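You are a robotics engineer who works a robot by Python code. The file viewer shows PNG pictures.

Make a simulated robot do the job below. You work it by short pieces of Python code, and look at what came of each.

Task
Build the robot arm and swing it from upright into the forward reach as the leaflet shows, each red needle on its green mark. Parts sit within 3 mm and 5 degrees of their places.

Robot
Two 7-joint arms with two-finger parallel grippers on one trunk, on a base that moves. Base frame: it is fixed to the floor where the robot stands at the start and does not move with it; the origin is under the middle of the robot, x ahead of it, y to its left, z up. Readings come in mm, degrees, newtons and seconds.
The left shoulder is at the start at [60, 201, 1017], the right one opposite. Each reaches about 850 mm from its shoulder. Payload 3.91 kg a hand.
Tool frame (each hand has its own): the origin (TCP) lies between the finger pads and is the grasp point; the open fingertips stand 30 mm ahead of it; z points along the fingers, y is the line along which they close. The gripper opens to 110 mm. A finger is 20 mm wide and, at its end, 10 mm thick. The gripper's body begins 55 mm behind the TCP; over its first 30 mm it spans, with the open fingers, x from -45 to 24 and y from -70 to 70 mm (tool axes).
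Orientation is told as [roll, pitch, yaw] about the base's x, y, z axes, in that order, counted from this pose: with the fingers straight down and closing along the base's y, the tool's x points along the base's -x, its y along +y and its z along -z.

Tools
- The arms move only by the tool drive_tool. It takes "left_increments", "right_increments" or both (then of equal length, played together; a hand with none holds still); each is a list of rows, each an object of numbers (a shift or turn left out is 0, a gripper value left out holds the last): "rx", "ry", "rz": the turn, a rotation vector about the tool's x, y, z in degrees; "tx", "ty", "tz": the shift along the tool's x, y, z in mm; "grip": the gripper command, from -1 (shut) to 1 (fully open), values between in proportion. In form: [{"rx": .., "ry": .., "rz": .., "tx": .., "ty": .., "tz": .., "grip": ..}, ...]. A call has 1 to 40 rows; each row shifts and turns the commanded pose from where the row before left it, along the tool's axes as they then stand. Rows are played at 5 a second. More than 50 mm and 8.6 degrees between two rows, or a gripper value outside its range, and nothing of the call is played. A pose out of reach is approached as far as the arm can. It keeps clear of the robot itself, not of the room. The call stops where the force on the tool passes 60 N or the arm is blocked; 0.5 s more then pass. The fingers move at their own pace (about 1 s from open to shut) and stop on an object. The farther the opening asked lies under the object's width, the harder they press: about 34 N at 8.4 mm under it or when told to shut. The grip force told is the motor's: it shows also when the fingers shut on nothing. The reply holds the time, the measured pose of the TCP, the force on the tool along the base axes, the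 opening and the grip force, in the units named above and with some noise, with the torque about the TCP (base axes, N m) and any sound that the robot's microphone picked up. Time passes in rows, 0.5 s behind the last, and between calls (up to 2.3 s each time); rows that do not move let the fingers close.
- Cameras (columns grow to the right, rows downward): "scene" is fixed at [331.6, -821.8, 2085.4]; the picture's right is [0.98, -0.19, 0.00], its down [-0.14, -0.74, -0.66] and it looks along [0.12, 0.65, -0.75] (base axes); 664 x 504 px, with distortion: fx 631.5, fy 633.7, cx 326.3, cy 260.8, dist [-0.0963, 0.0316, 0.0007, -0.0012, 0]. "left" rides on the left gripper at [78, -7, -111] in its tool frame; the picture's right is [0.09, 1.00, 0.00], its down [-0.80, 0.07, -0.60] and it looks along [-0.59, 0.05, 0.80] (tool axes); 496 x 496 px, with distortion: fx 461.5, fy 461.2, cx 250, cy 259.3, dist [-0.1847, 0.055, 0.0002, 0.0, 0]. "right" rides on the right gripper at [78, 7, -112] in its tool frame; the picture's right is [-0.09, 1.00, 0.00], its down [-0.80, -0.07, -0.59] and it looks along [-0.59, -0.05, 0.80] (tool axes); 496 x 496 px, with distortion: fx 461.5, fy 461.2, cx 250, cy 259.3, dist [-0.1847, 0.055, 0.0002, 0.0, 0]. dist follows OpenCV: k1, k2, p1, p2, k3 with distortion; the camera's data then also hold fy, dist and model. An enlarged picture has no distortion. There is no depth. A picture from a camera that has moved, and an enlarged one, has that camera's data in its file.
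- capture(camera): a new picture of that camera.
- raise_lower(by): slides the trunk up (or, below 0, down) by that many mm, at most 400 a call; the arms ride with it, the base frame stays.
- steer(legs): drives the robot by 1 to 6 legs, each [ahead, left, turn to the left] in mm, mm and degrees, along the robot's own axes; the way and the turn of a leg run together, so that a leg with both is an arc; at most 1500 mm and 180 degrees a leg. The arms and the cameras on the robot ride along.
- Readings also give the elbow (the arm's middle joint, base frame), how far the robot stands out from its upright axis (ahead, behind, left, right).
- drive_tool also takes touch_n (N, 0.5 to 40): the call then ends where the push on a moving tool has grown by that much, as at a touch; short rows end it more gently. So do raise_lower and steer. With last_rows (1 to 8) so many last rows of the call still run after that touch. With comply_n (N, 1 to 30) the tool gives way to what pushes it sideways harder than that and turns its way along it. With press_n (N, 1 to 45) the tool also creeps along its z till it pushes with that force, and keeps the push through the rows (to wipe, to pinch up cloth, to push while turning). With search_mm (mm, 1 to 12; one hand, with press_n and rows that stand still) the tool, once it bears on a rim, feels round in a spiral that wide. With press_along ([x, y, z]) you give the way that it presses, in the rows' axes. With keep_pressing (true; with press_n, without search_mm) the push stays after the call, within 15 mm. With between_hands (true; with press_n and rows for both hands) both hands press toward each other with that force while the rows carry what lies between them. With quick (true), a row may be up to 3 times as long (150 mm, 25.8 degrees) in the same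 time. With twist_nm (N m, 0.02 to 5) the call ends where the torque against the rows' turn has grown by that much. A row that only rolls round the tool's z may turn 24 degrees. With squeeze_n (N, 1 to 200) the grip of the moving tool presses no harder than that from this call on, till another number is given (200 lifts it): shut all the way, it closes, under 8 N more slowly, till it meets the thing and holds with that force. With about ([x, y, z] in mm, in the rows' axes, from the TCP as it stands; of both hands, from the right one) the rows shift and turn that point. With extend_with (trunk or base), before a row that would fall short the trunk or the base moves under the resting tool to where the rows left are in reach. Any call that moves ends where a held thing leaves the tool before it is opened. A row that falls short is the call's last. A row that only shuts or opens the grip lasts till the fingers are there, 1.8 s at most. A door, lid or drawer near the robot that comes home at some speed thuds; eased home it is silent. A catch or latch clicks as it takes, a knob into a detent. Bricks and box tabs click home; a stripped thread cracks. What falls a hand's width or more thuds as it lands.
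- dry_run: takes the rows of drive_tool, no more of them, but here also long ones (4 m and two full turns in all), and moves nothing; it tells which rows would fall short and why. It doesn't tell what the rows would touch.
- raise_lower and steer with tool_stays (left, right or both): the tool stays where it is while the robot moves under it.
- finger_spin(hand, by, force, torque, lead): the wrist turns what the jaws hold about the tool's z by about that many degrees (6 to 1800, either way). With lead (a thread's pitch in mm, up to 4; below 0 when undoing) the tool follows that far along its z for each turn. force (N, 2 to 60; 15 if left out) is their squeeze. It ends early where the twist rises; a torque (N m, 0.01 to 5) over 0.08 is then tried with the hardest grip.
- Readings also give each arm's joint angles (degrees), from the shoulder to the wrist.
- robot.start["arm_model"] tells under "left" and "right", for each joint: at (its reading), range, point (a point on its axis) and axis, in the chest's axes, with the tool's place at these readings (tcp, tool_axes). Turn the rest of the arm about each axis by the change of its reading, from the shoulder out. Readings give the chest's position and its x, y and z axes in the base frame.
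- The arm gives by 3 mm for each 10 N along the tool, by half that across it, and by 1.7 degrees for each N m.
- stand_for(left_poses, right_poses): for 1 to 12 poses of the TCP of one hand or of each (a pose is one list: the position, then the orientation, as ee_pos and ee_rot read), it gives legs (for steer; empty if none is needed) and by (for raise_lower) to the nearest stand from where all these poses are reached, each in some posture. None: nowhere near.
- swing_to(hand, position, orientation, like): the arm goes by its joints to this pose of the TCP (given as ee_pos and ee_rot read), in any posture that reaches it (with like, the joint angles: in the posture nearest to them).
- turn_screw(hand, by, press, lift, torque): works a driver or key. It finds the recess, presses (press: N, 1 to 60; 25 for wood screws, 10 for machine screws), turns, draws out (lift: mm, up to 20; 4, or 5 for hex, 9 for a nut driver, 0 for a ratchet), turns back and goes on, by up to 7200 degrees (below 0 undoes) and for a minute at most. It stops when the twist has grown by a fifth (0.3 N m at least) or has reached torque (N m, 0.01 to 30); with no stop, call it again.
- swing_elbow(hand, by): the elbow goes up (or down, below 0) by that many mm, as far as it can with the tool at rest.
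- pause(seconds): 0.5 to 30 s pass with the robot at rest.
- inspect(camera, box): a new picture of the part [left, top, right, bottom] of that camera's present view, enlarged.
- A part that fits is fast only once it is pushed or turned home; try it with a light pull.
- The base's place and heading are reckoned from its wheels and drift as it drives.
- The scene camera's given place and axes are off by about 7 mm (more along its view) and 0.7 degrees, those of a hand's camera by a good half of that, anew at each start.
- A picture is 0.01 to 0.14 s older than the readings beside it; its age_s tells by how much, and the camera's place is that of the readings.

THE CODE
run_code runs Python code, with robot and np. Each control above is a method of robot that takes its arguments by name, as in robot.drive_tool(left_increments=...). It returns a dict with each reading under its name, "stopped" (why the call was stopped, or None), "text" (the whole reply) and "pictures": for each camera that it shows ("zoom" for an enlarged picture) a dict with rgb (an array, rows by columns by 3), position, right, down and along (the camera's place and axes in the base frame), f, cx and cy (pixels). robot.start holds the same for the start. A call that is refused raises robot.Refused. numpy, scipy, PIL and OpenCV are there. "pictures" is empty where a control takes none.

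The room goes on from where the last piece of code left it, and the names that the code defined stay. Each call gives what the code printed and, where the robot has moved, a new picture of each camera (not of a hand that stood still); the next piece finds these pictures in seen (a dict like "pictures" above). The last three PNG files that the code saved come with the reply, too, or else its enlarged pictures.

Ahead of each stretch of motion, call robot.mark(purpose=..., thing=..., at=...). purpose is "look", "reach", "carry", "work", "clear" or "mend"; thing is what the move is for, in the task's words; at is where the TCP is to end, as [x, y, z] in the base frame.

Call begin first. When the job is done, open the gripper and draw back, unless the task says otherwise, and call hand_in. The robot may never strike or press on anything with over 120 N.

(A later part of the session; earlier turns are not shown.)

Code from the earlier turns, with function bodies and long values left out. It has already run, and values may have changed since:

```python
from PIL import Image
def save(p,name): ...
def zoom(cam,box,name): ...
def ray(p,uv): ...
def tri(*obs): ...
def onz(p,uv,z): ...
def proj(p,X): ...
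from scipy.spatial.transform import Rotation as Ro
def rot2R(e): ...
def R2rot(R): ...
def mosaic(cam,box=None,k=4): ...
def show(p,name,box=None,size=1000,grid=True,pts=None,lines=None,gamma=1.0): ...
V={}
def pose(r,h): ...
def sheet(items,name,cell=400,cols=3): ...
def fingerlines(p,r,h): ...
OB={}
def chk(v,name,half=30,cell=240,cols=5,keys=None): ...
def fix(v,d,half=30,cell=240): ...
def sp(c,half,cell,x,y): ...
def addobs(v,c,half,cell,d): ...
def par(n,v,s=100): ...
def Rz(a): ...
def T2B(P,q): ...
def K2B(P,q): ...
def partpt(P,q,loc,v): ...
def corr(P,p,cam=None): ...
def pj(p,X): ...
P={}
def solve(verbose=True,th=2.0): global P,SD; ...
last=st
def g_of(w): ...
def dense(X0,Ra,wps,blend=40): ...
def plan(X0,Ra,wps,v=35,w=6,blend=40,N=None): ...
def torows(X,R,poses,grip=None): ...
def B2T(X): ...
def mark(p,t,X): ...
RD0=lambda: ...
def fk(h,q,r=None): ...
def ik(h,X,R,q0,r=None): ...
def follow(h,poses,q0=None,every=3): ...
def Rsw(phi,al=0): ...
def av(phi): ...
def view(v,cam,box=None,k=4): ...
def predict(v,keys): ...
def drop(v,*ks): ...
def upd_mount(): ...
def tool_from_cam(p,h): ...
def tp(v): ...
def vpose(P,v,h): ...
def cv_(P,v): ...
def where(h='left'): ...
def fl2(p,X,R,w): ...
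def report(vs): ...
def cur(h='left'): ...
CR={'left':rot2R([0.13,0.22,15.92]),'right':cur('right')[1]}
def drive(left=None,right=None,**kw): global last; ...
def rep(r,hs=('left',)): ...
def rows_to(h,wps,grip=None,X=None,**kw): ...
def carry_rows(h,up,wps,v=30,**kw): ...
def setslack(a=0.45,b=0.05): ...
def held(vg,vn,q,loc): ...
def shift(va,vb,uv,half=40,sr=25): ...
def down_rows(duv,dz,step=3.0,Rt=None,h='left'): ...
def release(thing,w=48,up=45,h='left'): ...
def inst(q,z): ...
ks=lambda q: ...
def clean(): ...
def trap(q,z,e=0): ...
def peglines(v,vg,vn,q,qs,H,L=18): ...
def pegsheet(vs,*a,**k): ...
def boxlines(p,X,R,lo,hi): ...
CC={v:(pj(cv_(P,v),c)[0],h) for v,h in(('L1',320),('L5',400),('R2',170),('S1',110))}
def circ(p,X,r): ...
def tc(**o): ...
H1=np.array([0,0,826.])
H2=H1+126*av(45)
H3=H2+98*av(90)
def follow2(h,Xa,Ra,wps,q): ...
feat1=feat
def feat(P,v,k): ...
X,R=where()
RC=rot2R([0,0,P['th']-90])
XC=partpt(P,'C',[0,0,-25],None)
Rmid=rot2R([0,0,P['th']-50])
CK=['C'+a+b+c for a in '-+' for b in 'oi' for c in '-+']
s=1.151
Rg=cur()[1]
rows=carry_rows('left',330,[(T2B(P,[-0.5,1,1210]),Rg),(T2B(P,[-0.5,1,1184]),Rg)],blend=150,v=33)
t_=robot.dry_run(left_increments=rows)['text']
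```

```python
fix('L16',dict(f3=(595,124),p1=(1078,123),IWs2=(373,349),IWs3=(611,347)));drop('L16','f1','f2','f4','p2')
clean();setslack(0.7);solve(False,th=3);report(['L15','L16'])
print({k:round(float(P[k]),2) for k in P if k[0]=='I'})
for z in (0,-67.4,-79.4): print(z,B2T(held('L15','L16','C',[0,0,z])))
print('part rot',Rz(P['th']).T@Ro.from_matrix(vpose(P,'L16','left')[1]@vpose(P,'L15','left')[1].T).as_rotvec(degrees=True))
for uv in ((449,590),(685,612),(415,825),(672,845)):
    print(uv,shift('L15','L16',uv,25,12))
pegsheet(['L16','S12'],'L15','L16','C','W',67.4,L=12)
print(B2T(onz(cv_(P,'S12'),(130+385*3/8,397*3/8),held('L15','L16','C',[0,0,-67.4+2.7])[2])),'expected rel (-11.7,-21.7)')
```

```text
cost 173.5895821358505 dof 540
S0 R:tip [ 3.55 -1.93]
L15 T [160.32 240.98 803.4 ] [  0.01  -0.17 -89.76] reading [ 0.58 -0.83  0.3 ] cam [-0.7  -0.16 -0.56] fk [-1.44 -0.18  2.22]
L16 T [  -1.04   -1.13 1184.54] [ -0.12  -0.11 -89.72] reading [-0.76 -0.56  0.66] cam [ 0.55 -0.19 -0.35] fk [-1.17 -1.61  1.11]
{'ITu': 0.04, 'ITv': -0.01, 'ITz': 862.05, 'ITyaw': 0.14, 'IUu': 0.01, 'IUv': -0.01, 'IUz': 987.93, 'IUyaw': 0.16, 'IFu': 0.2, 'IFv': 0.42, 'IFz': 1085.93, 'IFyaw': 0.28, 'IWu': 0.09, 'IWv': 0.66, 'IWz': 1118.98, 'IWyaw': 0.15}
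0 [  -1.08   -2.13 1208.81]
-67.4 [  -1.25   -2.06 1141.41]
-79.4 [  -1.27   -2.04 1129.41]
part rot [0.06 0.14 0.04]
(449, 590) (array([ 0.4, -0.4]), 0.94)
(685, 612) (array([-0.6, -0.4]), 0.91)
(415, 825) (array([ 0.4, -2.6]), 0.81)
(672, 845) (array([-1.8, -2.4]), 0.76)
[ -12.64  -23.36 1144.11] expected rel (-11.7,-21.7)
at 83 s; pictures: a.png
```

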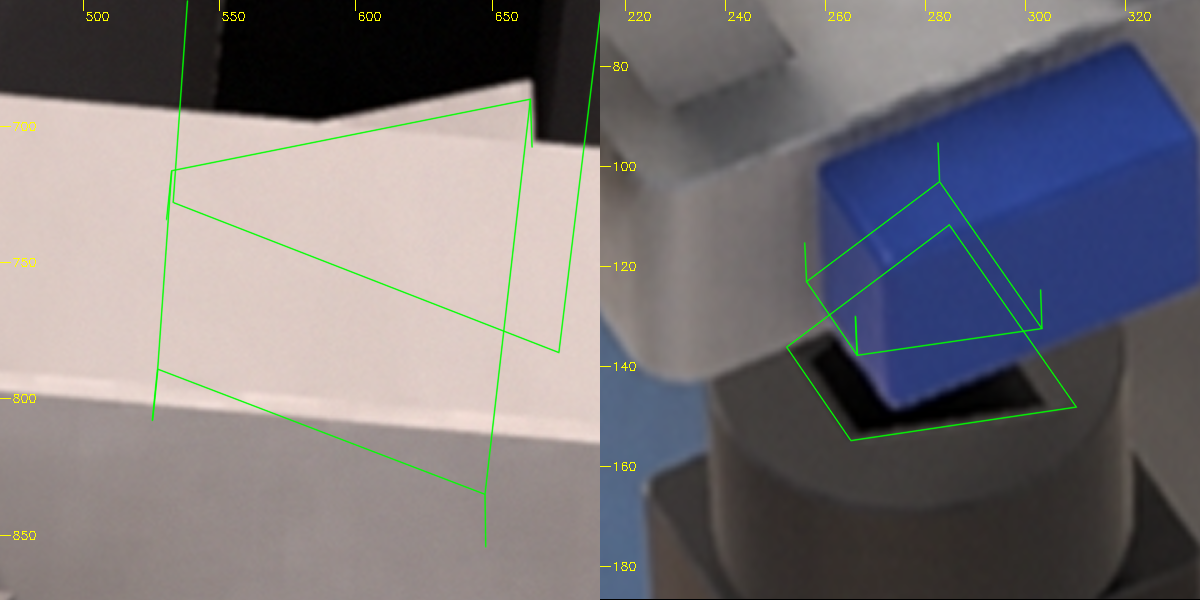

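```python
r=drive(down_rows((1.25,2.5),22.0),touch_n=5);X,_=where()
if X[2]<1165:
    mark('work','roller claw',T2B(P,[0,1,1162]))
    r=drive([{'tz':0}]*5,press_n=20);where()
    if 'snap' in str(r.get('heard')):
        r=drive([{'tz':-2.85}]*4+[{'tz':0}]*2);where()
```

```text
t 84.6 stopped: None | heard: snap
left T [   1.13    1.2  1163.  ] rot [  0.   -0.4 -73.7] F_T [-0.21 -0.36  3.5 ] M_T [-0.06  0.04  0.  ] w 57.1 gf 34.4 chest [1.3, -0.9, 1016.8]
left true T [   0.83    1.61 1163.04] rot [ -0.03  -0.36 -89.81]
t 85.8 stopped: None | left_mean force: [1.34, -0.11, 16.67] | right_mean force: [0.08, 0.35, 0.01]
left T [  -2.04    2.12 1163.  ] rot [  0.3  -0.7 -73.7] F_T [ 2.05  0.24 18.8 ] M_T [ 0.01  0.03 -0.04] w 57.1 gf 34.2 chest [-0.1, -0.6, 1015.6]
left true T [  -1.22    2.37 1162.59] rot [  0.3   -0.63 -89.83]
at 86 s; pictures: scene, left
```

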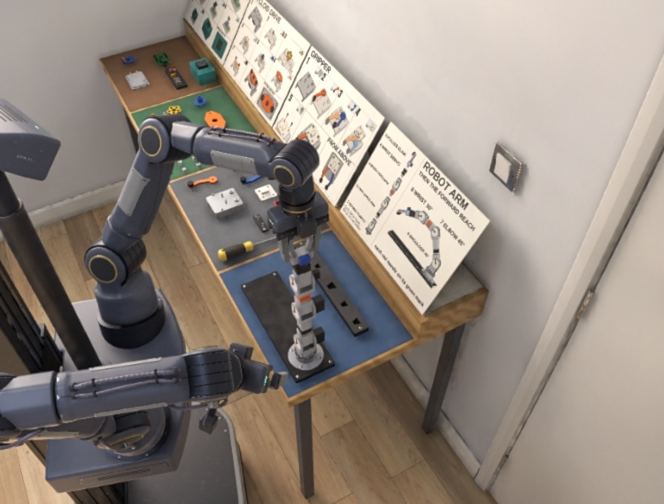

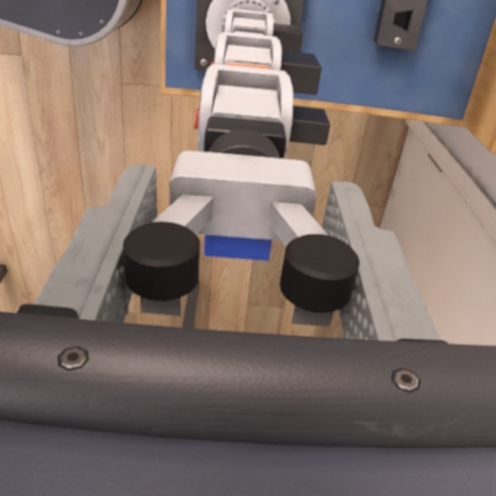

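```python
r=drive([{'tz':-2.85}]*4+[{'tz':0}]*2);where()
Xr,Rr=cur('right');q0=np.array(last['right_joint angles'])
def W(H,d,ph,back,al,u0=18): R_=Rsw(ph,al);return (T2B(P,H+d*av(ph))-(u0+back)*R_[:,2],R_)
for a1,a2,a3 in ((25,25,25),(25,10,0),(20,0,0),(15,0,-15),(10,0,0)):
    print('al',a1,a2,a3)
    wps=[W(H1,65,0,50,a1),W(H1,65,0,0,a1),W(H1,65,45,0,a1),W(H1,65,45,50,a1),W(H2,51,45,50,a2),W(H2,51,45,0,a2),W(H2,51,90,0,a2),W(H2,51,90,50,a2),W(H3,26,90,50,a3),W(H3,26,90,0,a3),W(H3,26,120,0,a3),W(H3,26,120,60,a3)]
    follow2('right',Xr,Rr,wps,q0)
    print(robot.dry_run(right_increments=torows(Xr,Rr,wps))['text'])
```

```text
t 87.1 stopped: None | left_mean force: [0.42, -0.09, -6.85] | right_mean force: [-0.06, 0.05, -0.03]
left T [   0.19    0.12 1162.3 ] rot [  0.   -0.2 -73.7] F_T [ 0.41 -1.47 -7.  ] M_T [-0.01 -0.06 -0.02] w 57.1 gf 34.0 chest [2.4, -1.5, 1016.3]
left true T [   0.24    0.72 1162.2 ] rot [ -0.01  -0.19 -89.82]
al 25 25 25
[-28.  43.  12. 140.  34. -68. -28.] 0.0 elbow [ 263. -186. 1286.] wrist [ 225.  -54. 1006.]
[-25.  48.  10. 132.  29. -64. -29.] 0.0 elbow [ 289. -180. 1264.] wrist [268. -41. 985.]
[-49.  65.   3. 119.  58. -79. -67.] 0.0 elbow [ 261.  -37. 1232.] wrist [237.  67. 939.]
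[-54.  63.   8. 124.  65. -83. -66.] 0.0 elbow [ 238.  -30. 1246.] wrist [189.  68. 954.]
[-60.  55.  15. 112.  78. -83. -85.] 0.0 elbow [ 200.  -44. 1280.] wrist [ 167.  145. 1033.]
[-55.  58.  11. 109.  72. -79. -86.] 0.0 elbow [ 223.  -45. 1267.] wrist [ 215.  143. 1018.]
[ -66.   76.    1.   98.   74.  -93. -116.] 0.0 elbow [ 196.   48. 1196.] wrist [203. 184. 915.]
[ -70.   76.    5.  100.   79.  -97. -114.] 0.0 elbow [ 172.   59. 1197.] wrist [154. 191. 915.]
[ -74.   82.    7.   84.   81.  -98. -124.] 0.0 elbow [ 151.   83. 1170.] wrist [134. 262. 915.]
[ -70.   82.    4.   84.   77.  -94. -125.] 0.0 elbow [ 176.   74. 1170.] wrist [183. 254. 915.]
[ -74.   89.   -4.   83.   74.  -98. -145.] 0.0 elbow [ 156.   99. 1132.] wrist [187. 238. 855.]
[ -79.   91.    1.   83.   79. -103. -144.] 0.0 elbow [ 127.  110. 1124.] wrist [129. 244. 842.]
right hand would fall short: row 8, 9, 11, 12 (row 8: the arm would meet the other arm; short by 15.0 mm and 0.0 degrees; no clear posture reaches the last pose from here; it does with the base -100.0 mm ahead and 0.0 to the left; with extend_with the robot looks for a place from which the rows are in reach)
al 25 10 0
[-28.  43.  12. 140.  34. -68. -28.] 0.0 elbow [ 263. -186. 1286.] wrist [ 225.  -54. 1006.]
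[-25.  48.  10. 132.  29. -64. -29.] 0.0 elbow [ 289. -180. 1264.] wrist [268. -41. 985.]
[-49.  65.   3. 119.  58. -79. -67.] 0.0 elbow [ 261.  -37. 1232.] wrist [237.  67. 939.]
[-54.  63.   8. 124.  65. -83. -66.] 0.0 elbow [ 238.  -30. 1246.] wrist [189.  68. 954.]
[-61.  58.   9. 122.  60. -87. -69.] 0.0 elbow [ 199.  -28. 1270.] wrist [160.  92. 985.]
[-57.  60.   5. 117.  54. -82. -71.] 0.0 elbow [ 221.  -33. 1260.] wrist [209. 100. 979.]
[ -67.   72.   -4.  110.   59.  -86. -106.] 0.0 elbow [ 189.   38. 1214.] wrist [202. 125. 915.]
[ -71.   72.    0.  115.   65.  -91. -104.] 0.0 elbow [ 166.   46. 1218.] wrist [152. 120. 915.]
[ -74.   73.    1.  111.   59.  -87. -106.] 0.0 elbow [ 152.   55. 1214.] wrist [141. 144. 915.]
[ -70.   74.   -3.  105.   54.  -82. -109.] 0.0 elbow [ 174.   51. 1208.] wrist [189. 157. 915.]
[ -74.   77.   -8.  105.   56.  -78. -134.] 0.0 elbow [ 150.   66. 1199.] wrist [190. 154. 902.]
[ -79.   76.   -4.  111.   62.  -84. -132.] 0.0 elbow [ 121.   69. 1206.] wrist [132. 137. 902.]
right hand would fall short: row 8, 9, 12 (row 8: the arm would meet the other arm; short by 11.0 mm and 0.0 degrees; no clear posture reaches the last pose from here; it does with the base 0.0 mm ahead and 100.0 to the left; it does with the tool turned by [-2.0, 7.0, 13.0] degrees about the base axes; with extend_with the robot looks for a place from which the rows are in reach)
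al 20 0 0
[-48.  48.  -8. 141.  29. -70. -10.] 0.0 elbow [ 231. -107. 1292.] wrist [216. -57. 984.]
[-44.  52. -10. 133.  25. -66. -11.] 0.0 elbow [ 255. -102. 1274.] wrist [261. -44. 967.]
[-65.  68. -15. 121.  57. -68. -53.] 0.0 elbow [ 192.   20. 1233.] wrist [233.  52. 926.]
[-71.  66. -11. 126.  64. -72. -52.] 0.0 elbow [ 162.   21. 1248.] wrist [185.  51. 938.]
[-78.  64. -13. 127.  54. -81. -49.] 0.0 elbow [ 124.   24. 1258.] wrist [165.  59. 951.]
[-73.  65. -17. 121.  48. -76. -51.] 0.0 elbow [ 149.   22. 1252.] wrist [213.  73. 951.]
[-82.  75. -24. 117.  53. -71. -88.] 0.0 elbow [ 106.   70. 1209.] wrist [209.  87. 915.]
[-87.  74. -20. 123.  59. -75. -86.] 0.0 elbow [  77.   69. 1215.] wrist [161.  73. 915.]
[-90.  75. -16. 111.  68. -72. -99.] 0.0 elbow [  60.   74. 1208.] wrist [141. 144. 915.]
[ -85.   77.  -20.  105.   63.  -68. -100.] 0.0 elbow [  90.   78. 1200.] wrist [189. 157. 915.]
[ -89.   81.  -24.  105.   65.  -65. -126.] 0.0 elbow [  69.   91. 1182.] wrist [190. 154. 902.]
[ -95.   79.  -19.  111.   71.  -69. -125.] 0.0 elbow [  31.   83. 1192.] wrist [132. 137. 902.]
right hand would fall short: row 9, 12 (row 9: the arm would meet the other arm; short by 46.0 mm and 0.0 degrees; no clear posture reaches the last pose from here; it does with the base 0.0 mm ahead and 100.0 to the left; it does with the tool turned by [-2.0, 7.0, 13.0] degrees about the base axes; with extend_with the robot looks for a place from which the rows are in reach)
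al 15 0 -15
[-58.  57. -19. 142.  28. -76.   3.] 0.0 elbow [ 209.  -42. 1273.] wrist [209. -59. 962.]
[-54.  59. -22. 133.  24. -71.   2.] 0.0 elbow [ 231.  -42. 1260.] wrist [255. -45. 949.]
[-75.  74. -26. 122.  54. -64. -40.] 0.0 elbow [ 147.   58. 1212.] wrist [231.  38. 913.]
[-81.  72. -21. 129.  61. -67. -40.] 0.0 elbow [ 113.   57. 1225.] wrist [182.  34. 922.]
[-88.  67. -23. 127.  57. -72. -43.] 0.0 elbow [  71.   42. 1248.] wrist [165.  59. 951.]
[-83.  68. -27. 121.  51. -68. -44.] 0.0 elbow [ 101.   45. 1241.] wrist [213.  73. 951.]
[-91.  80. -33. 117.  56. -62. -81.] 0.0 elbow [  56.   88. 1187.] wrist [209.  87. 915.]
[-97.  78. -29. 123.  62. -65. -81.] 0.0 elbow [  21.   81. 1194.] wrist [161.  73. 915.]
[-96.  79. -30. 121.  46. -67. -74.] 0.0 elbow [  25.   83. 1191.] wrist [170.  78. 915.]
[-91.  80. -33. 113.  41. -63. -76.] 0.0 elbow [  55.   90. 1184.] wrist [212. 104. 915.]
[-98.  82. -40. 114.  41. -48. -99.] 0.0 elbow [  15.   92. 1173.] wrist [211. 108. 931.]
[-106.   79.  -38.  123.   46.  -51.  -98.] 0.0 elbow [ -29.   74. 1187.] wrist [159.  79. 939.]
every row is in reach
al 10 0 0
[-129.  -84. -124.  147.  -13.  -73.  -88.] 78.1 elbow [ 272. -461.  959.] wrist [ 225. -153.  943.]
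[-129.  -84. -121.  140.  -11.  -65.  -88.] 86.5 elbow [ 272. -461.  959.] wrist [ 265. -150.  936.]
[-129.  -84. -126.  140.  -18.  -67. -129.] 146.9 elbow [ 272. -461.  959.] wrist [ 255. -152.  920.]
[-129.  -84. -130.  146.  -21.  -74. -129.] 144.4 elbow [ 272. -461.  959.] wrist [ 220. -156.  924.]
[-129.  -84. -121.  148.  -20.  -64. -134.] 180.7 elbow [ 272. -461.  959.] wrist [ 221. -153.  955.]
[-129.  -84. -117.  143.  -17.  -58. -134.] 187.8 elbow [ 272. -461.  959.] wrist [ 253. -150.  955.]
[-129.  -84. -125.  141.  -26.  -57. -172.] 202.0 elbow [ 272. -461.  959.] wrist [ 253. -151.  928.]
[-129.  -84. -129.  146.  -30.  -62. -172.] 195.0 elbow [ 272. -461.  959.] wrist [ 222. -155.  927.]
[-129.  -84. -128.  146.  -29.  -57. -172.] 256.5 elbow [ 272. -461.  959.] wrist [ 222. -155.  930.]
[-129.  -84. -124.  142.  -26.  -52. -172.] 263.5 elbow [ 272. -461.  959.] wrist [ 250. -151.  930.]
[-129.  -84. -135.  133.  -54.  -48. -172.] 280.0 elbow [ 272. -461.  959.] wrist [ 274. -161.  875.]
[-129.  -84. -141.  138.  -57.  -54. -172.] 275.1 elbow [ 272. -461.  959.] wrist [ 240. -164.  870.]
right hand would fall short: row 9, 12 (row 9: the arm would meet the other arm; short by 46.0 mm and 0.0 degrees; no clear posture reaches the last pose from here; it does with the base 0.0 mm ahead and 100.0 to the left; it does with the tool turned by [-2.0, 7.0, 13.0] degrees about the base axes; with extend_with the robot looks for a place from which the rows are in reach)
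at 87 s; pictures: scene
```

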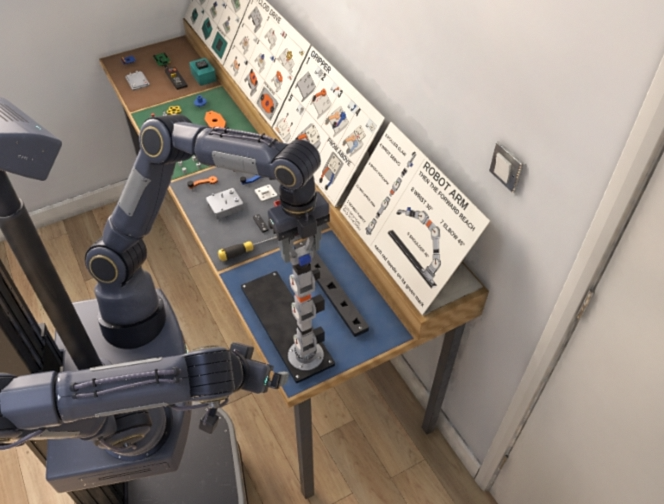

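```python
X,R=cur();XL=T2B(P,[10,460,1175])
mark('clear','roller claw',XL)
rows=[{'grip':g_of(84)}]+rows_to('left',[(T2B(P,[0,70,1172]),None),(XL,None)],v=36)
t_=robot.dry_run(left_increments=rows)['text'];print(t_,len(rows));assert 'every row' in t_
r=drive(rows);where()
Xr,Rr=cur('right');q0=np.array(last['right_joint angles']);CR['right']=Rr
for a1,a2,a3 in ((20,0,-10),(20,0,0)):
    wps=[W(H1,68,0,65,a1,17),W(H1,68,0,0,a1,17),W(H1,68,22,0,a1,17),W(H1,68,45,0,a1,17),W(H2,51,45,0,a2,17),W(H2,51,67,0,a2,17),W(H2,51,90,0,a2,17),W(H3,29,90,0,a3,17),W(H3,29,120,0,a3,17),W(H3,29,120,45,a3,17)]
    follow2('right',Xr,Rr,wps,q0)
    print(robot.dry_run(right_increments=torows(Xr,Rr,wps))['text'])
view('R12','right',[200,0,300,345],k=5);view('S13','scene',[250,215,360,385],k=6)
def stacklines(p,ph=(0,0,0)):
    L=[];H=H1.copy();a=0
    for i,(ln,boxes) in enumerate([(126,[((-15,-15,0),(15,15,36)),((-14,-14,36),(14,14,94))]),(98,[((-15,-15,0),(15,15,36)),((-13,-13,36),(13,13,66))]),(0,[((-15,-15,0),(15,15,36)),((-16,-13,36),(16,13,52)),((-23.5,-11,69),(23.5,11,89)),((-24,-4,136.4),(-14,4,136.5)),((14,-4,136.4),(24,4,136.5))])]):
        a+=ph[i];R_=Rz(P['th'])@Ro.from_euler('x',-a,degrees=True).as_matrix()
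        for lo,hi in boxes: L+=boxlines(p,T2B(P,H),R_,lo,hi)
        L.append(pj(p,np.array([T2B(P,H)+R_@np.array([-23.7,0,d]) for d in(0,17)])))
        H=H+ln*av(a)
    return L
Image.fromarray(show(V['R12'],None,size=1400,lines=stacklines(cv_(P,'R12')),grid=False)[::-1,::-1]).save('a.png');show(V['S13'],'b.png',size=1200)
```

```text
every row is in reach 16
t 92.7 stopped: None
left T [  10.34  462.03 1179.3 ] rot [ -0.1  -0.1 -73.7] F_T [-0.44 -0.08  0.3 ] M_T [-0.04  0.    0.03] w 83.7 gf 0.0 chest [0.1, 2.4, 1015.9]
left true T [  10.1   463.27 1178.8 ] rot [ -0.07  -0.13 -89.83]
[-45.  46.  -5. 144.  30. -72. -13.] 0.0 elbow [ 228. -120. 1297.] wrist [203. -60. 992.]
[-40.  51.  -8. 133.  24. -66. -13.] 0.0 elbow [ 259. -113. 1274.] wrist [262. -43. 970.]
[-53.  57. -10. 128.  42. -67. -34.] 0.0 elbow [ 229.  -49. 1266.] wrist [247.   9. 959.]
[-62.  67. -13. 121.  56. -70. -55.] 0.0 elbow [ 202.   13. 1235.] wrist [234.  54. 928.]
[-70.  64. -14. 121.  46. -78. -53.] 0.0 elbow [ 164.   16. 1254.] wrist [214.  73. 951.]
[-75.  69. -18. 119.  49. -76. -71.] 0.0 elbow [ 142.   42. 1236.] wrist [211.  84. 935.]
[-79.  74. -22. 117.  52. -73. -89.] 0.0 elbow [ 122.   67. 1214.] wrist [210.  88. 915.]
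[-81.  75. -20. 111.  46. -70. -91.] 0.0 elbow [ 109.   74. 1208.] wrist [203. 125. 915.]
[ -87.   77.  -26.  111.   49.  -60. -117.] 0.0 elbow [  77.   82. 1202.] wrist [203. 126. 920.]
[ -92.   74.  -24.  118.   53.  -63. -116.] 0.0 elbow [  49.   75. 1213.] wrist [162. 107. 924.]
every row is in reach
[-45.  46.  -5. 144.  30. -72. -13.] 0.0 elbow [ 228. -120. 1297.] wrist [203. -60. 992.]
[-40.  51.  -8. 133.  24. -66. -13.] 0.0 elbow [ 259. -113. 1274.] wrist [262. -43. 970.]
[-53.  57. -10. 128.  42. -67. -34.] 0.0 elbow [ 229.  -49. 1266.] wrist [247.   9. 959.]
[-62.  67. -13. 121.  56. -70. -55.] 0.0 elbow [ 202.   13. 1235.] wrist [234.  54. 928.]
[-70.  64. -14. 121.  46. -78. -53.] 0.0 elbow [ 164.   16. 1254.] wrist [214.  73. 951.]
[-75.  69. -18. 119.  49. -76. -71.] 0.0 elbow [ 142.   42. 1236.] wrist [211.  84. 935.]
[-79.  74. -22. 117.  52. -73. -89.] 0.0 elbow [ 122.   67. 1214.] wrist [210.  88. 915.]
[ -82.   76.  -17.  105.   61.  -70. -101.] 0.0 elbow [ 101.   78. 1203.] wrist [189. 161. 915.]
[ -86.   80.  -22.  105.   63.  -67. -126.] 0.0 elbow [  80.   92. 1185.] wrist [190. 157. 901.]
[ -91.   79.  -18.  110.   68.  -70. -125.] 0.0 elbow [  53.   88. 1193.] wrist [147. 144. 901.]
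right hand would fall short: row 10 (row 10: the arm would meet the other arm; short by 44.0 mm and 0.0 degrees; the last pose is in reach with the trunk moved by -200.0 mm; with extend_with the robot looks for a place from which the rows are in reach)
at 93 s; pictures: scene, left, a.png, b.png
```

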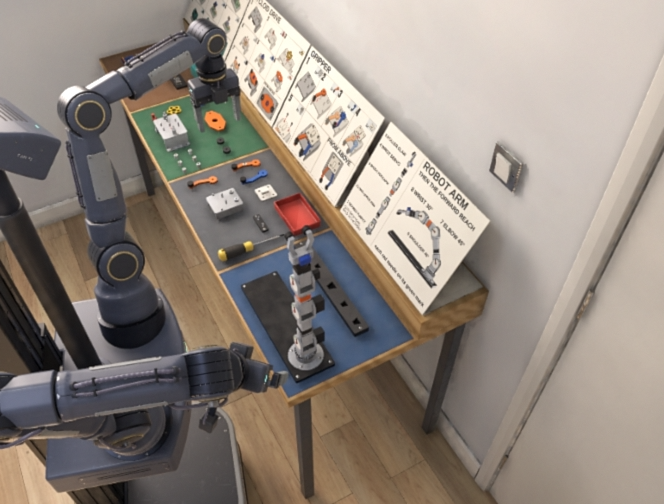

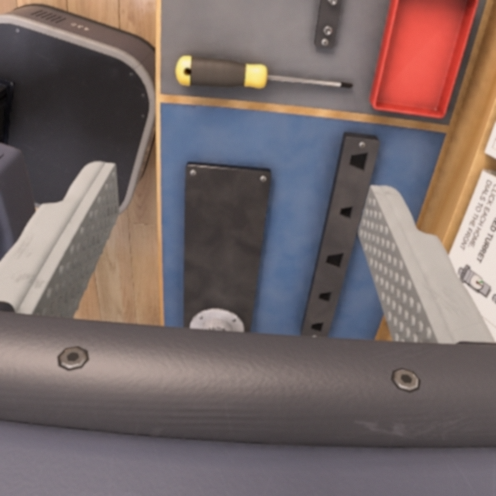

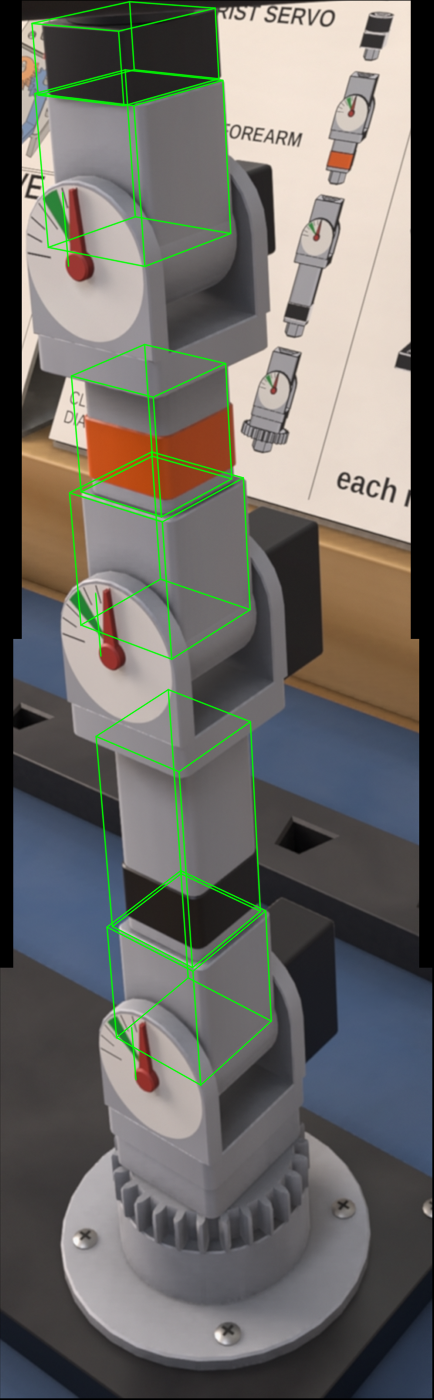

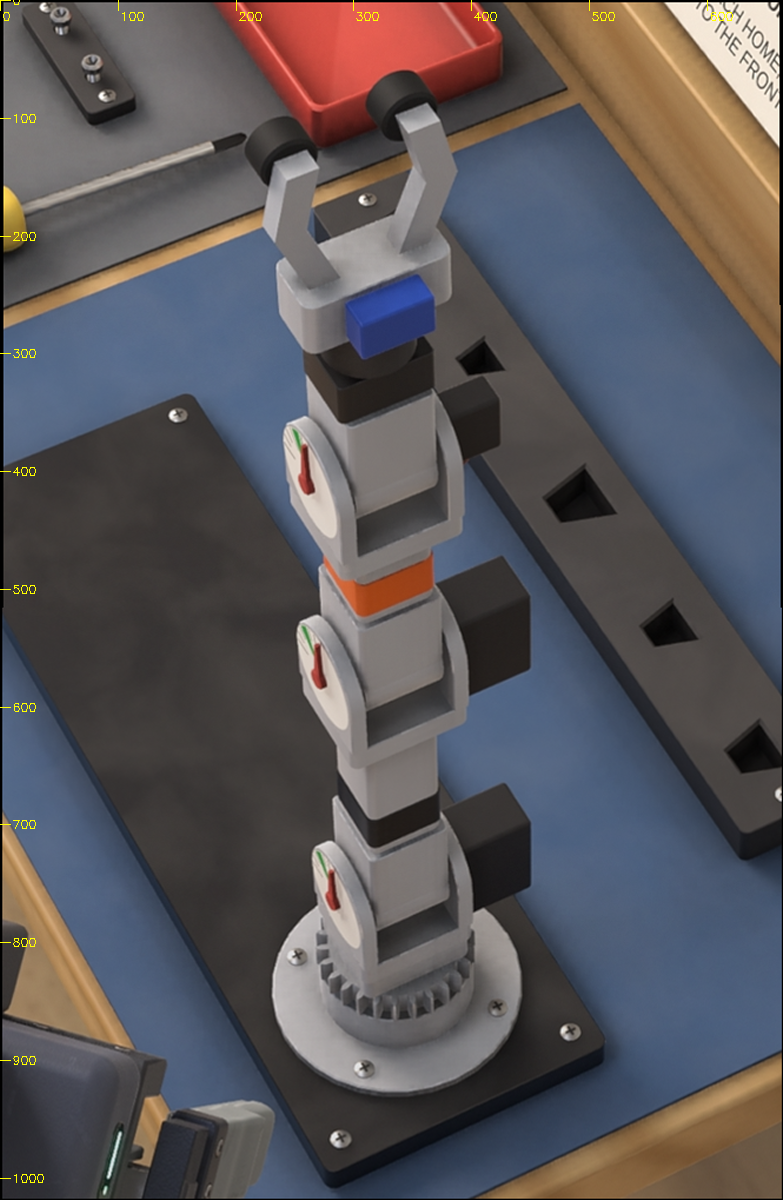

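```python
G1=W(H1,68,0,0,20,17);G0=W(H1,68,0,62,20,17)
mark('reach','long upper arm',G1[0])
rows=rows_to('right',[G0,G1],grip=56,v=24,w=5.5,blend=22)
t_=robot.dry_run(right_increments=rows)['text'];print(t_,len(rows));assert 'every row' in t_
Xr,_=cur('right')
for Xp,Rp in plan(Xr,CR['right'],[G0,G1],v=24,w=5.5,blend=22)[-9:]: print(B2T(Xp+Rp@[0,28,30]),B2T(Xp+Rp@[0,-28,30]))
r=drive(right=rows);where('right');print(B2T(G1[0]),r['right_joint angles'])
view('R13','right',[150,0,360,300]);predict('R13',['IThub','IUhub','f1','f2','f3','f4','p2']);chk('R13','a.png',half=50);show(V['R13'],'b.png',lines=stacklines(cv_(P,'R13')))
```

```text
every row is in reach 21
[-87.39 -17.95 957.36] [-76.29 -72.78 960.  ]
[-77.6   -7.06 946.41] [-69.1  -62.37 948.59]
[-67.9    3.72 935.51] [-62.   -51.95 937.14]
[-58.29  14.39 924.66] [-54.98 -41.5  925.64]
[-50.54  19.71 919.05] [-50.54 -36.29 919.05]
[-32.47  27.55 906.18] [-32.47 -28.45 906.18]
[-10.2   28.   897.71] [-10.2  -28.   897.71]
[  4.74  28.   892.27] [  4.74 -28.   892.27]
[ 12.22  28.   889.55] [ 12.22 -28.   889.55]
t 98.1 stopped: None
right T [-14.23  -0.82 901.7 ] rot [  0.3 -70.3  15.8] F_T [0.  0.  0.6] M_T [-0.02  0.02  0.02] w 56.7 gf 0.1 chest [0.9, 0.7, 1017.1]
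right true T [-14.03  -0.8  901.35] rot [  0.13 -70.24  -0.1 ]
[-15.97   0.   899.81] [-54.5, 54.0, -22.9, 133.0, 22.5, -61.7, -0.4]
R13 [('IThub', (364.2, -221.8)), ('IUhub', (539.5, 1804.5)), ('f1', (-415.2, -2001.9)), ('f2', (-56.3, -997.2)), ('f3', (703.0, -1102.6)), ('f4', (839.2, -2214.8)), ('p2', (-231.0, -837.4))]
at 98 s; pictures: scene, right, a.png, b.png
```

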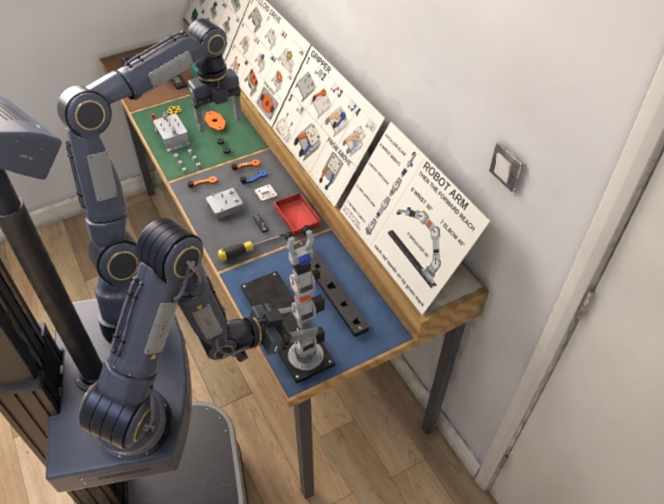

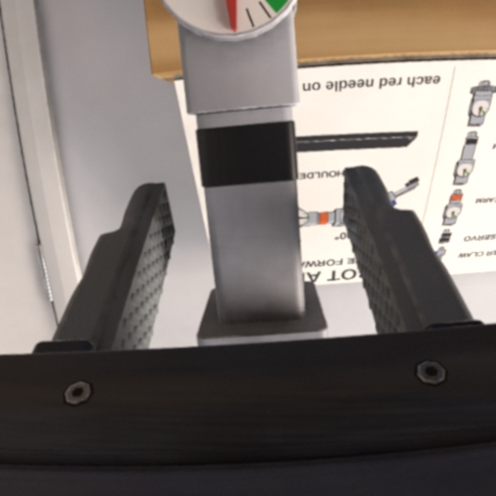

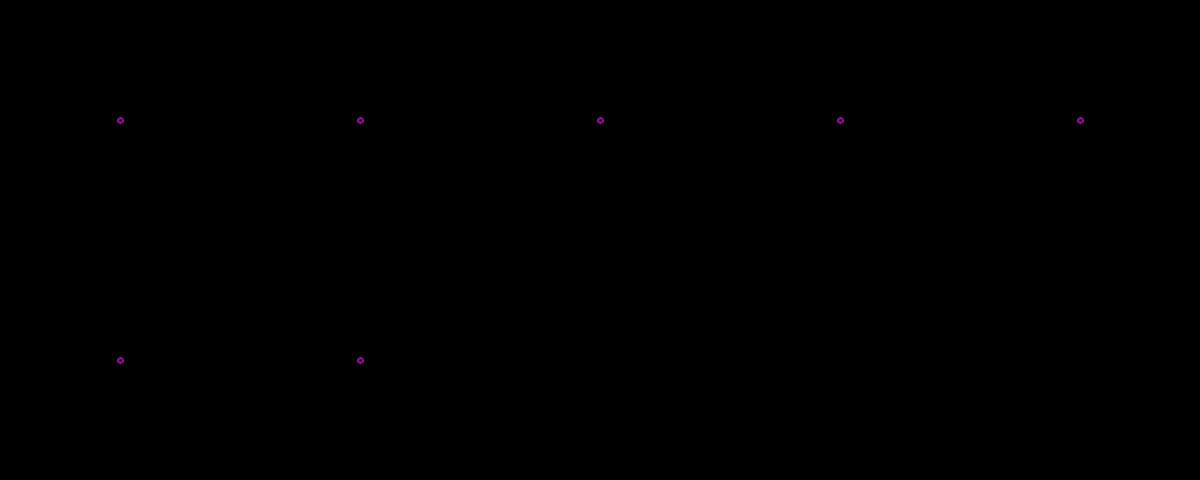

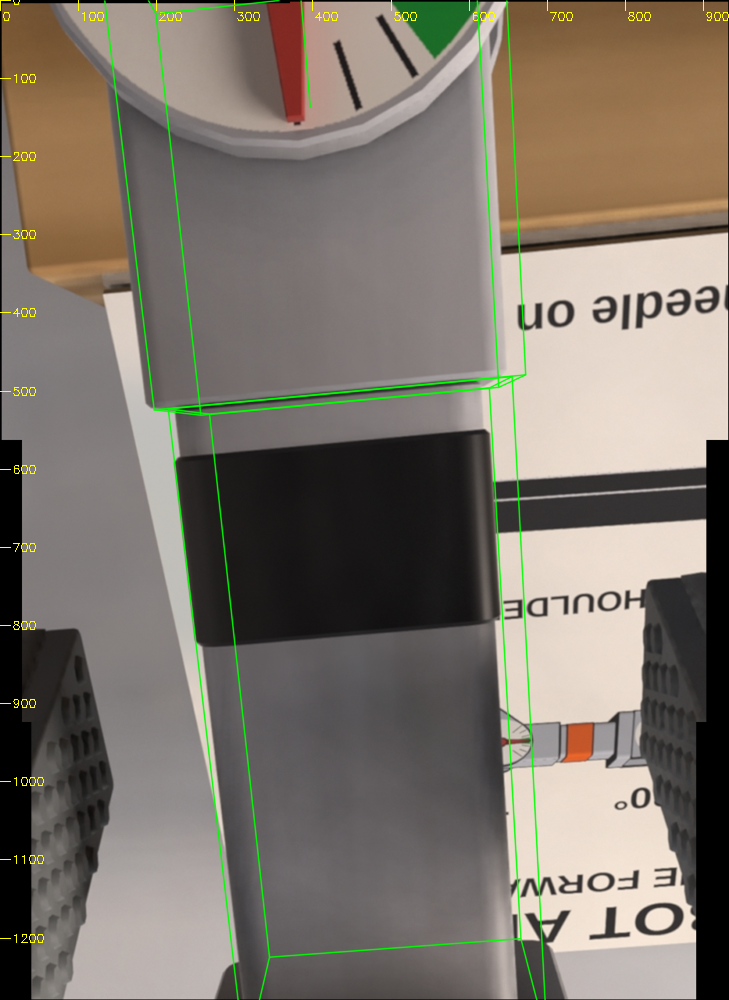

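```python
OB.pop('R13');clean()
Xc,Rc=tp('R13');Xt=Xc+Rz(P['th'])@np.array([0,1.1,0]);print(B2T(Xc),B2T(Xt))
dv=0.05-B2T(Xt)[1]
r=drive(right=torows(Xt,CR['right'],[(Xt+Rz(P['th'])@np.array([0,dv,0]),G1[1])],40)+[{'grip':-1}]);where('right')
ZG=B2T(Xt)[2]
```

```text
[-13.26  -0.53 900.95] [-13.26   0.57 900.95]
t 99.2 stopped: None
right T [-14.66  -0.49 901.5 ] rot [  0.1 -70.1  16.1] F_T [-2.83  0.3   1.  ] M_T [ 0.05 -0.06 -0.03] w 26.3 gf 33.4 chest [0.8, 0.8, 1017.0]
right true T [-14.74  -0.65 901.12] rot [ -0.21 -70.09   0.24]
at 99 s; pictures: scene, right
```

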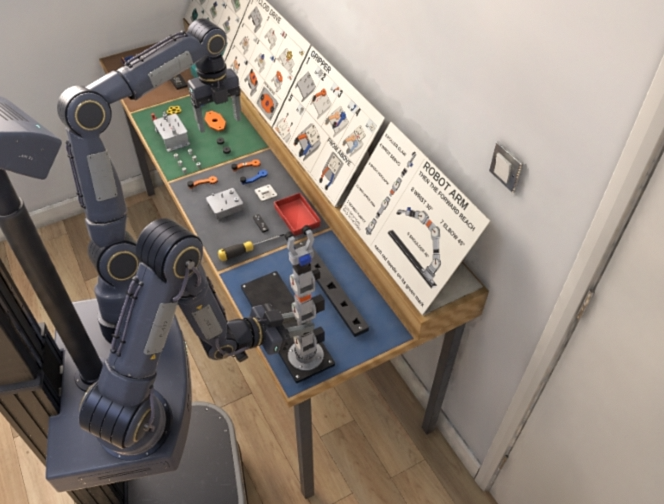

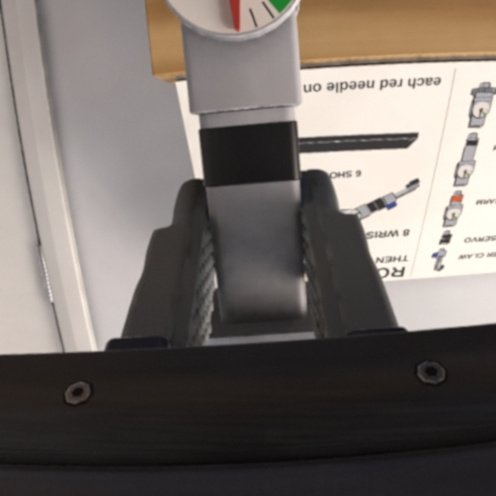

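```python
def arc_rows(XT_,H,deg,step=3.0,h='right'):
    X0=T2B(P,XT_);R0_=CR[h];Hb=T2B(P,H);ax=-Rz(P['th'])[:,0]
    N=int(np.ceil(abs(deg)/step))+(2 if abs(deg)>6 else 0);k=np.arange(N);wt=np.minimum(np.minimum(k+1,N-k)/3,1);ps=[]
    for a in np.cumsum(wt)/wt.sum()*deg:
        D=Ro.from_rotvec(ax*a,degrees=True).as_matrix();ps.append((Hb+D@(X0-Hb),D@R0_))
    return torows(X0,R0_,ps),ps[-1][0]
def phi_of(R): y=Rz(P['th']).T@R[:,1];return np.degrees(np.arctan2(-y[2],y[1]))
rows,Xe=arc_rows([-14.5,0,901.1],H1,45)
t_=robot.dry_run(right_increments=rows)['text'];print(t_,len(rows));assert 'every row' in t_
mark('work','shoulder',Xe)
r=drive(right=rows,touch_n=30);X,R=where('right');print('phi',phi_of(R),B2T(Xe))
view('R14','right',[150,0,360,130]);view('S14','scene',[215,255,355,385],k=6)
show(V['R14'],'a.png');show(V['S14'],'b.png',lines=stacklines(cv_(P,'S14'),(45,0,0)),size=1300)
```

```text
every row is in reach 17
t 103.1 stopped: None
right T [-15.21  51.3  880.  ] rot [-70.6 -42.9  78.6] F_T [ 1.98 -2.86  1.8 ] M_T [0.53 0.03 0.05] w 25.7 gf 33.8 chest [0.8, 0.8, 1017.3]
right true T [-14.68  51.   880.24] rot [-70.57 -42.77  62.41]
phi 43.81331999707952 [-14.5  53.1 879.1]
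at 103 s; pictures: scene, right, a.png, b.png
```

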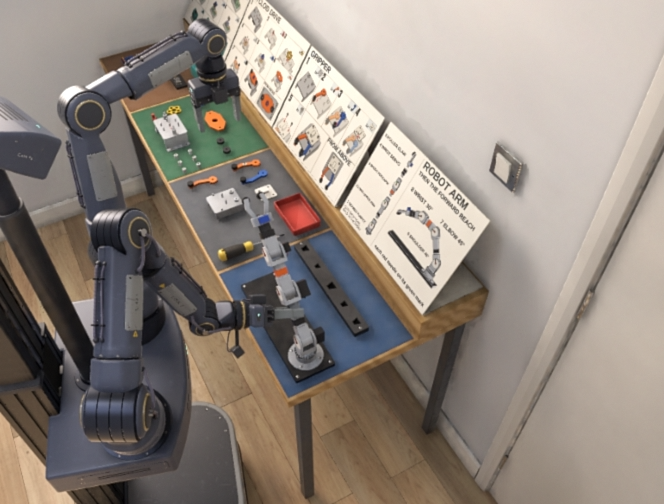

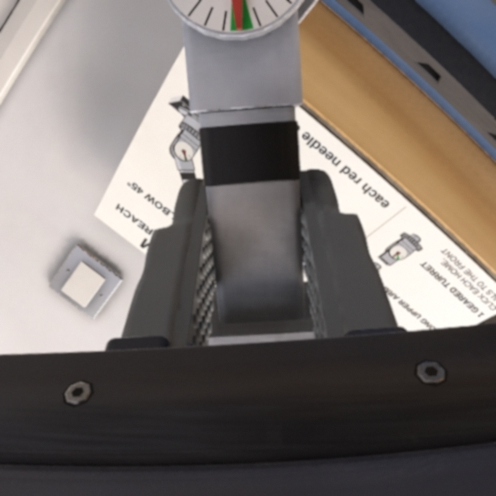

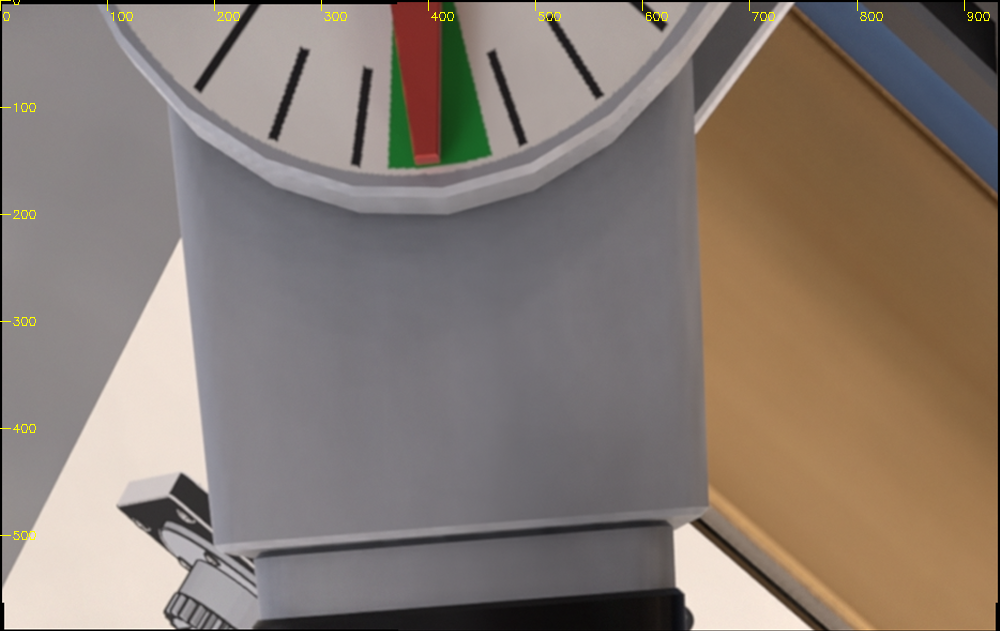

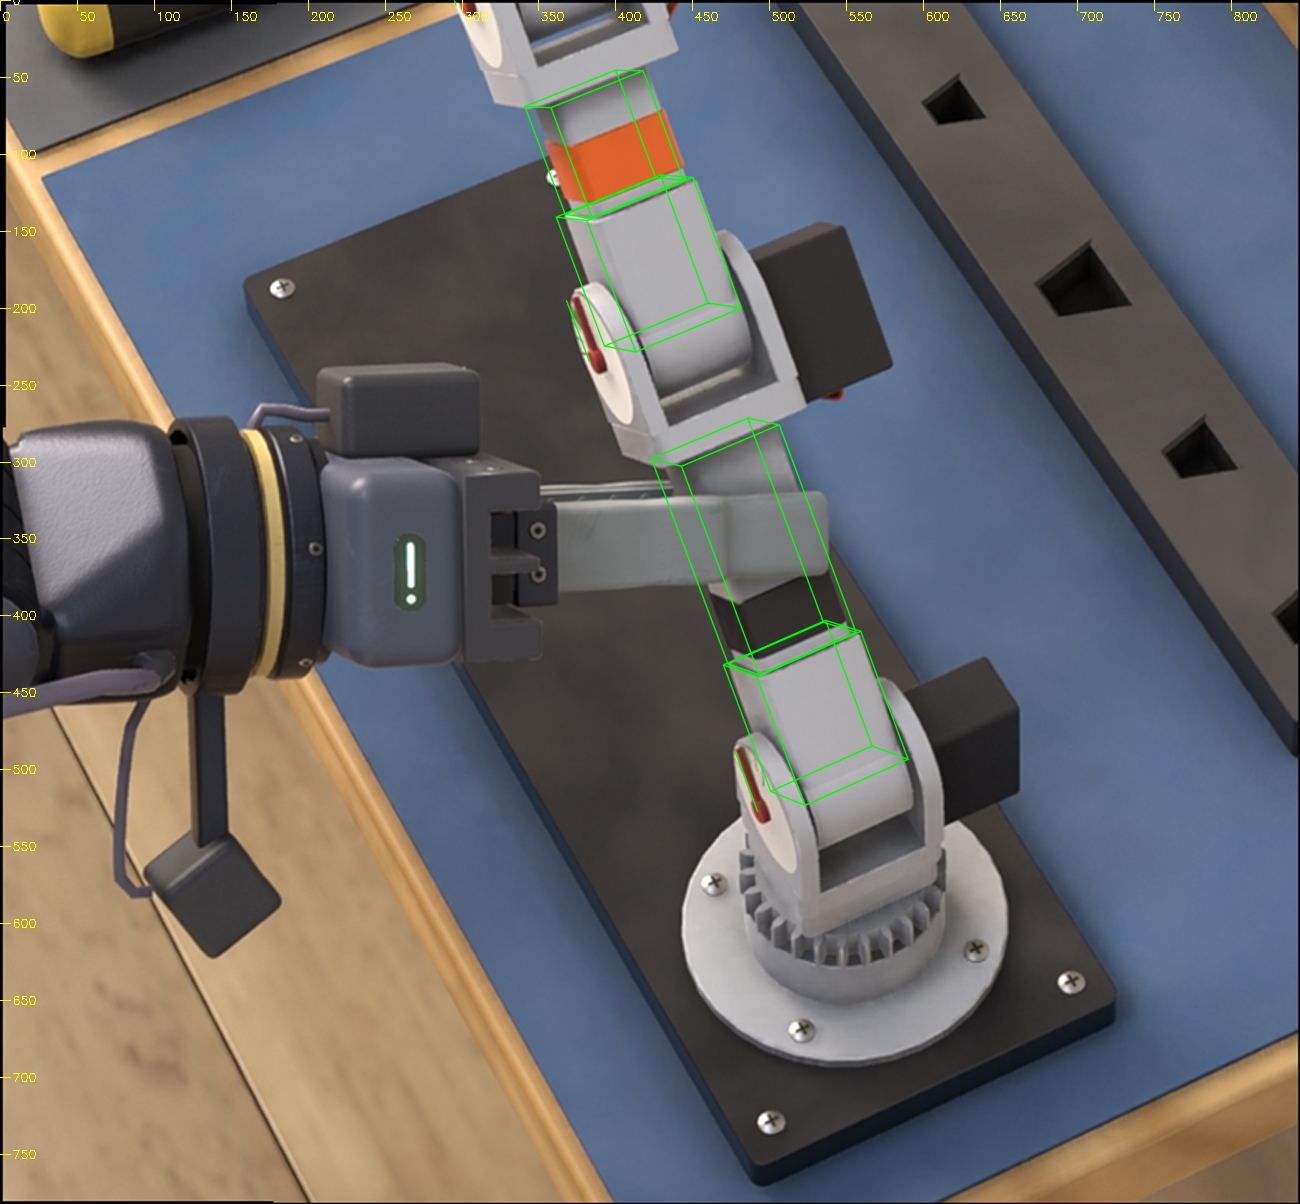

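```python
rows,Xe=arc_rows(H1+75.1*av(44)+[-14.5,0,0],H1,2.0,step=1.0)
mark('work','shoulder',Xe)
r=drive(right=rows);X,R=where('right');print('phi',phi_of(R))
view('R15','right',[190,0,314,124],k=4);show(V['R15'],'a.png',[100,0,400,200],size=1200)
```

```text
t 103.9 stopped: None
right T [-15.08  53.55 878.6 ] rot [-71.7 -40.9  79.5] F_T [-0.12 -4.02  0.2 ] M_T [ 0.54 -0.1   0.13] w 25.7 gf 33.6 chest [0.9, 0.7, 1017.3]
right true T [-15.04  53.02 879.2 ] rot [-71.74 -40.89  63.32]
phi 45.88580710275325
at 104 s; pictures: scene, a.png
```

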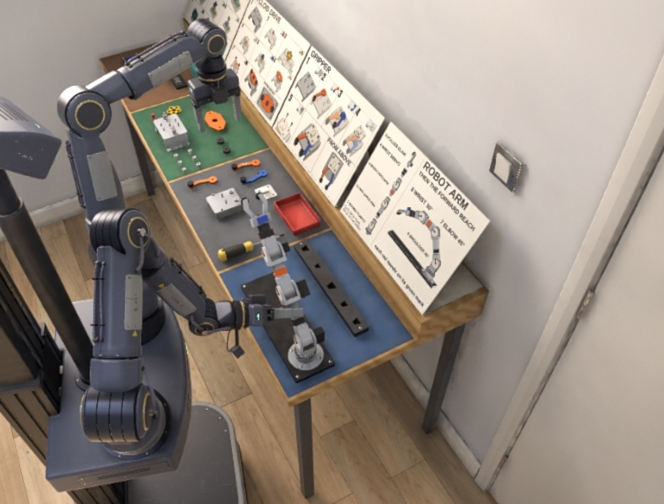

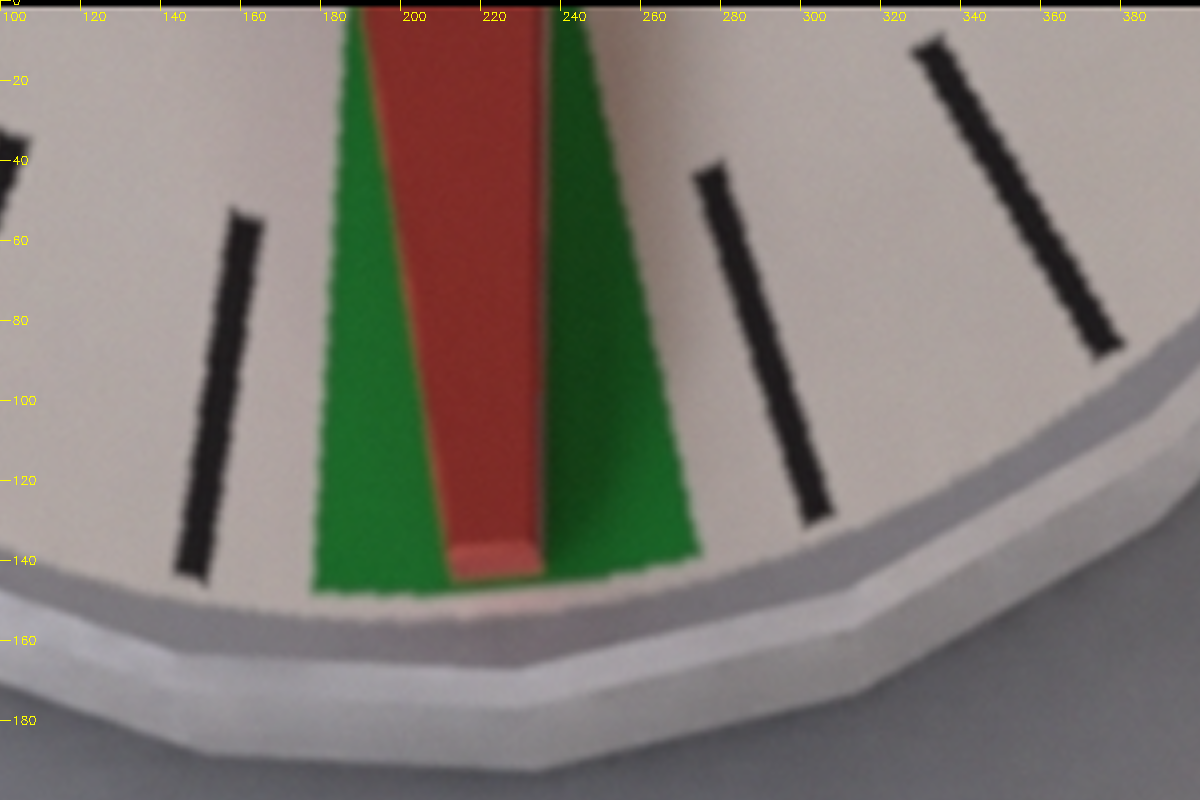

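```python
mark('clear','long upper arm',cur('right')[0])
r=drive(right=[{'grip':g_of(64)}]);X,R=where('right');print('phi',phi_of(R));CR['right']=R
view('R16','right',[190,0,314,124],k=4);show(V['R16'],'a.png',[100,0,400,200],size=900)
G2=W(H2,53,45,0,0,17)
mark('reach','short forearm',G2[0])
rows=rows_to('right',[G2],v=22,w=5)
t_=robot.dry_run(right_increments=rows)['text'];print(t_,len(rows));assert 'every row' in t_
r=drive(right=rows);X,R=where('right');print('phi',phi_of(R),B2T(G2[0]))
view('R17','right',[150,0,360,330]);show(V['R17'],'b.png',lines=stacklines(cv_(P,'R17'),(45,0,0)),size=1400)
```

```text
t 105.2 stopped: None | left_mean force: [0.0, -0.07, -0.24] | right_mean force: [0.12, -0.87, -0.97]
right T [-13.87  53.41 880.  ] rot [-71.5 -41.2  79.3] F_T [-0.92  0.06  0.9 ] M_T [ 0.03 -0.01  0.  ] w 64.5 gf 0.1 chest [0.7, 1.1, 1017.3]
right true T [-14.64  53.4  880.05] rot [-71.65 -41.19  63.3 ]
phi 45.58004861423653
every row is in reach 9
t 107.4 stopped: None
right T [-17.65 128.3  950.6 ] rot [-89.6 -43.3 105.6] F_T [ 0.27 -0.5  -0.2 ] M_T [0.01 0.03 0.01] w 64.5 gf 0.3 chest [0.5, 1.2, 1017.3]
right true T [-16.96 127.76 949.97] rot [-89.62 -43.36  89.39]
phi 46.643274086242386 [-17.   126.57 952.57]
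at 107 s; pictures: scene, right, a.png, b.png
```

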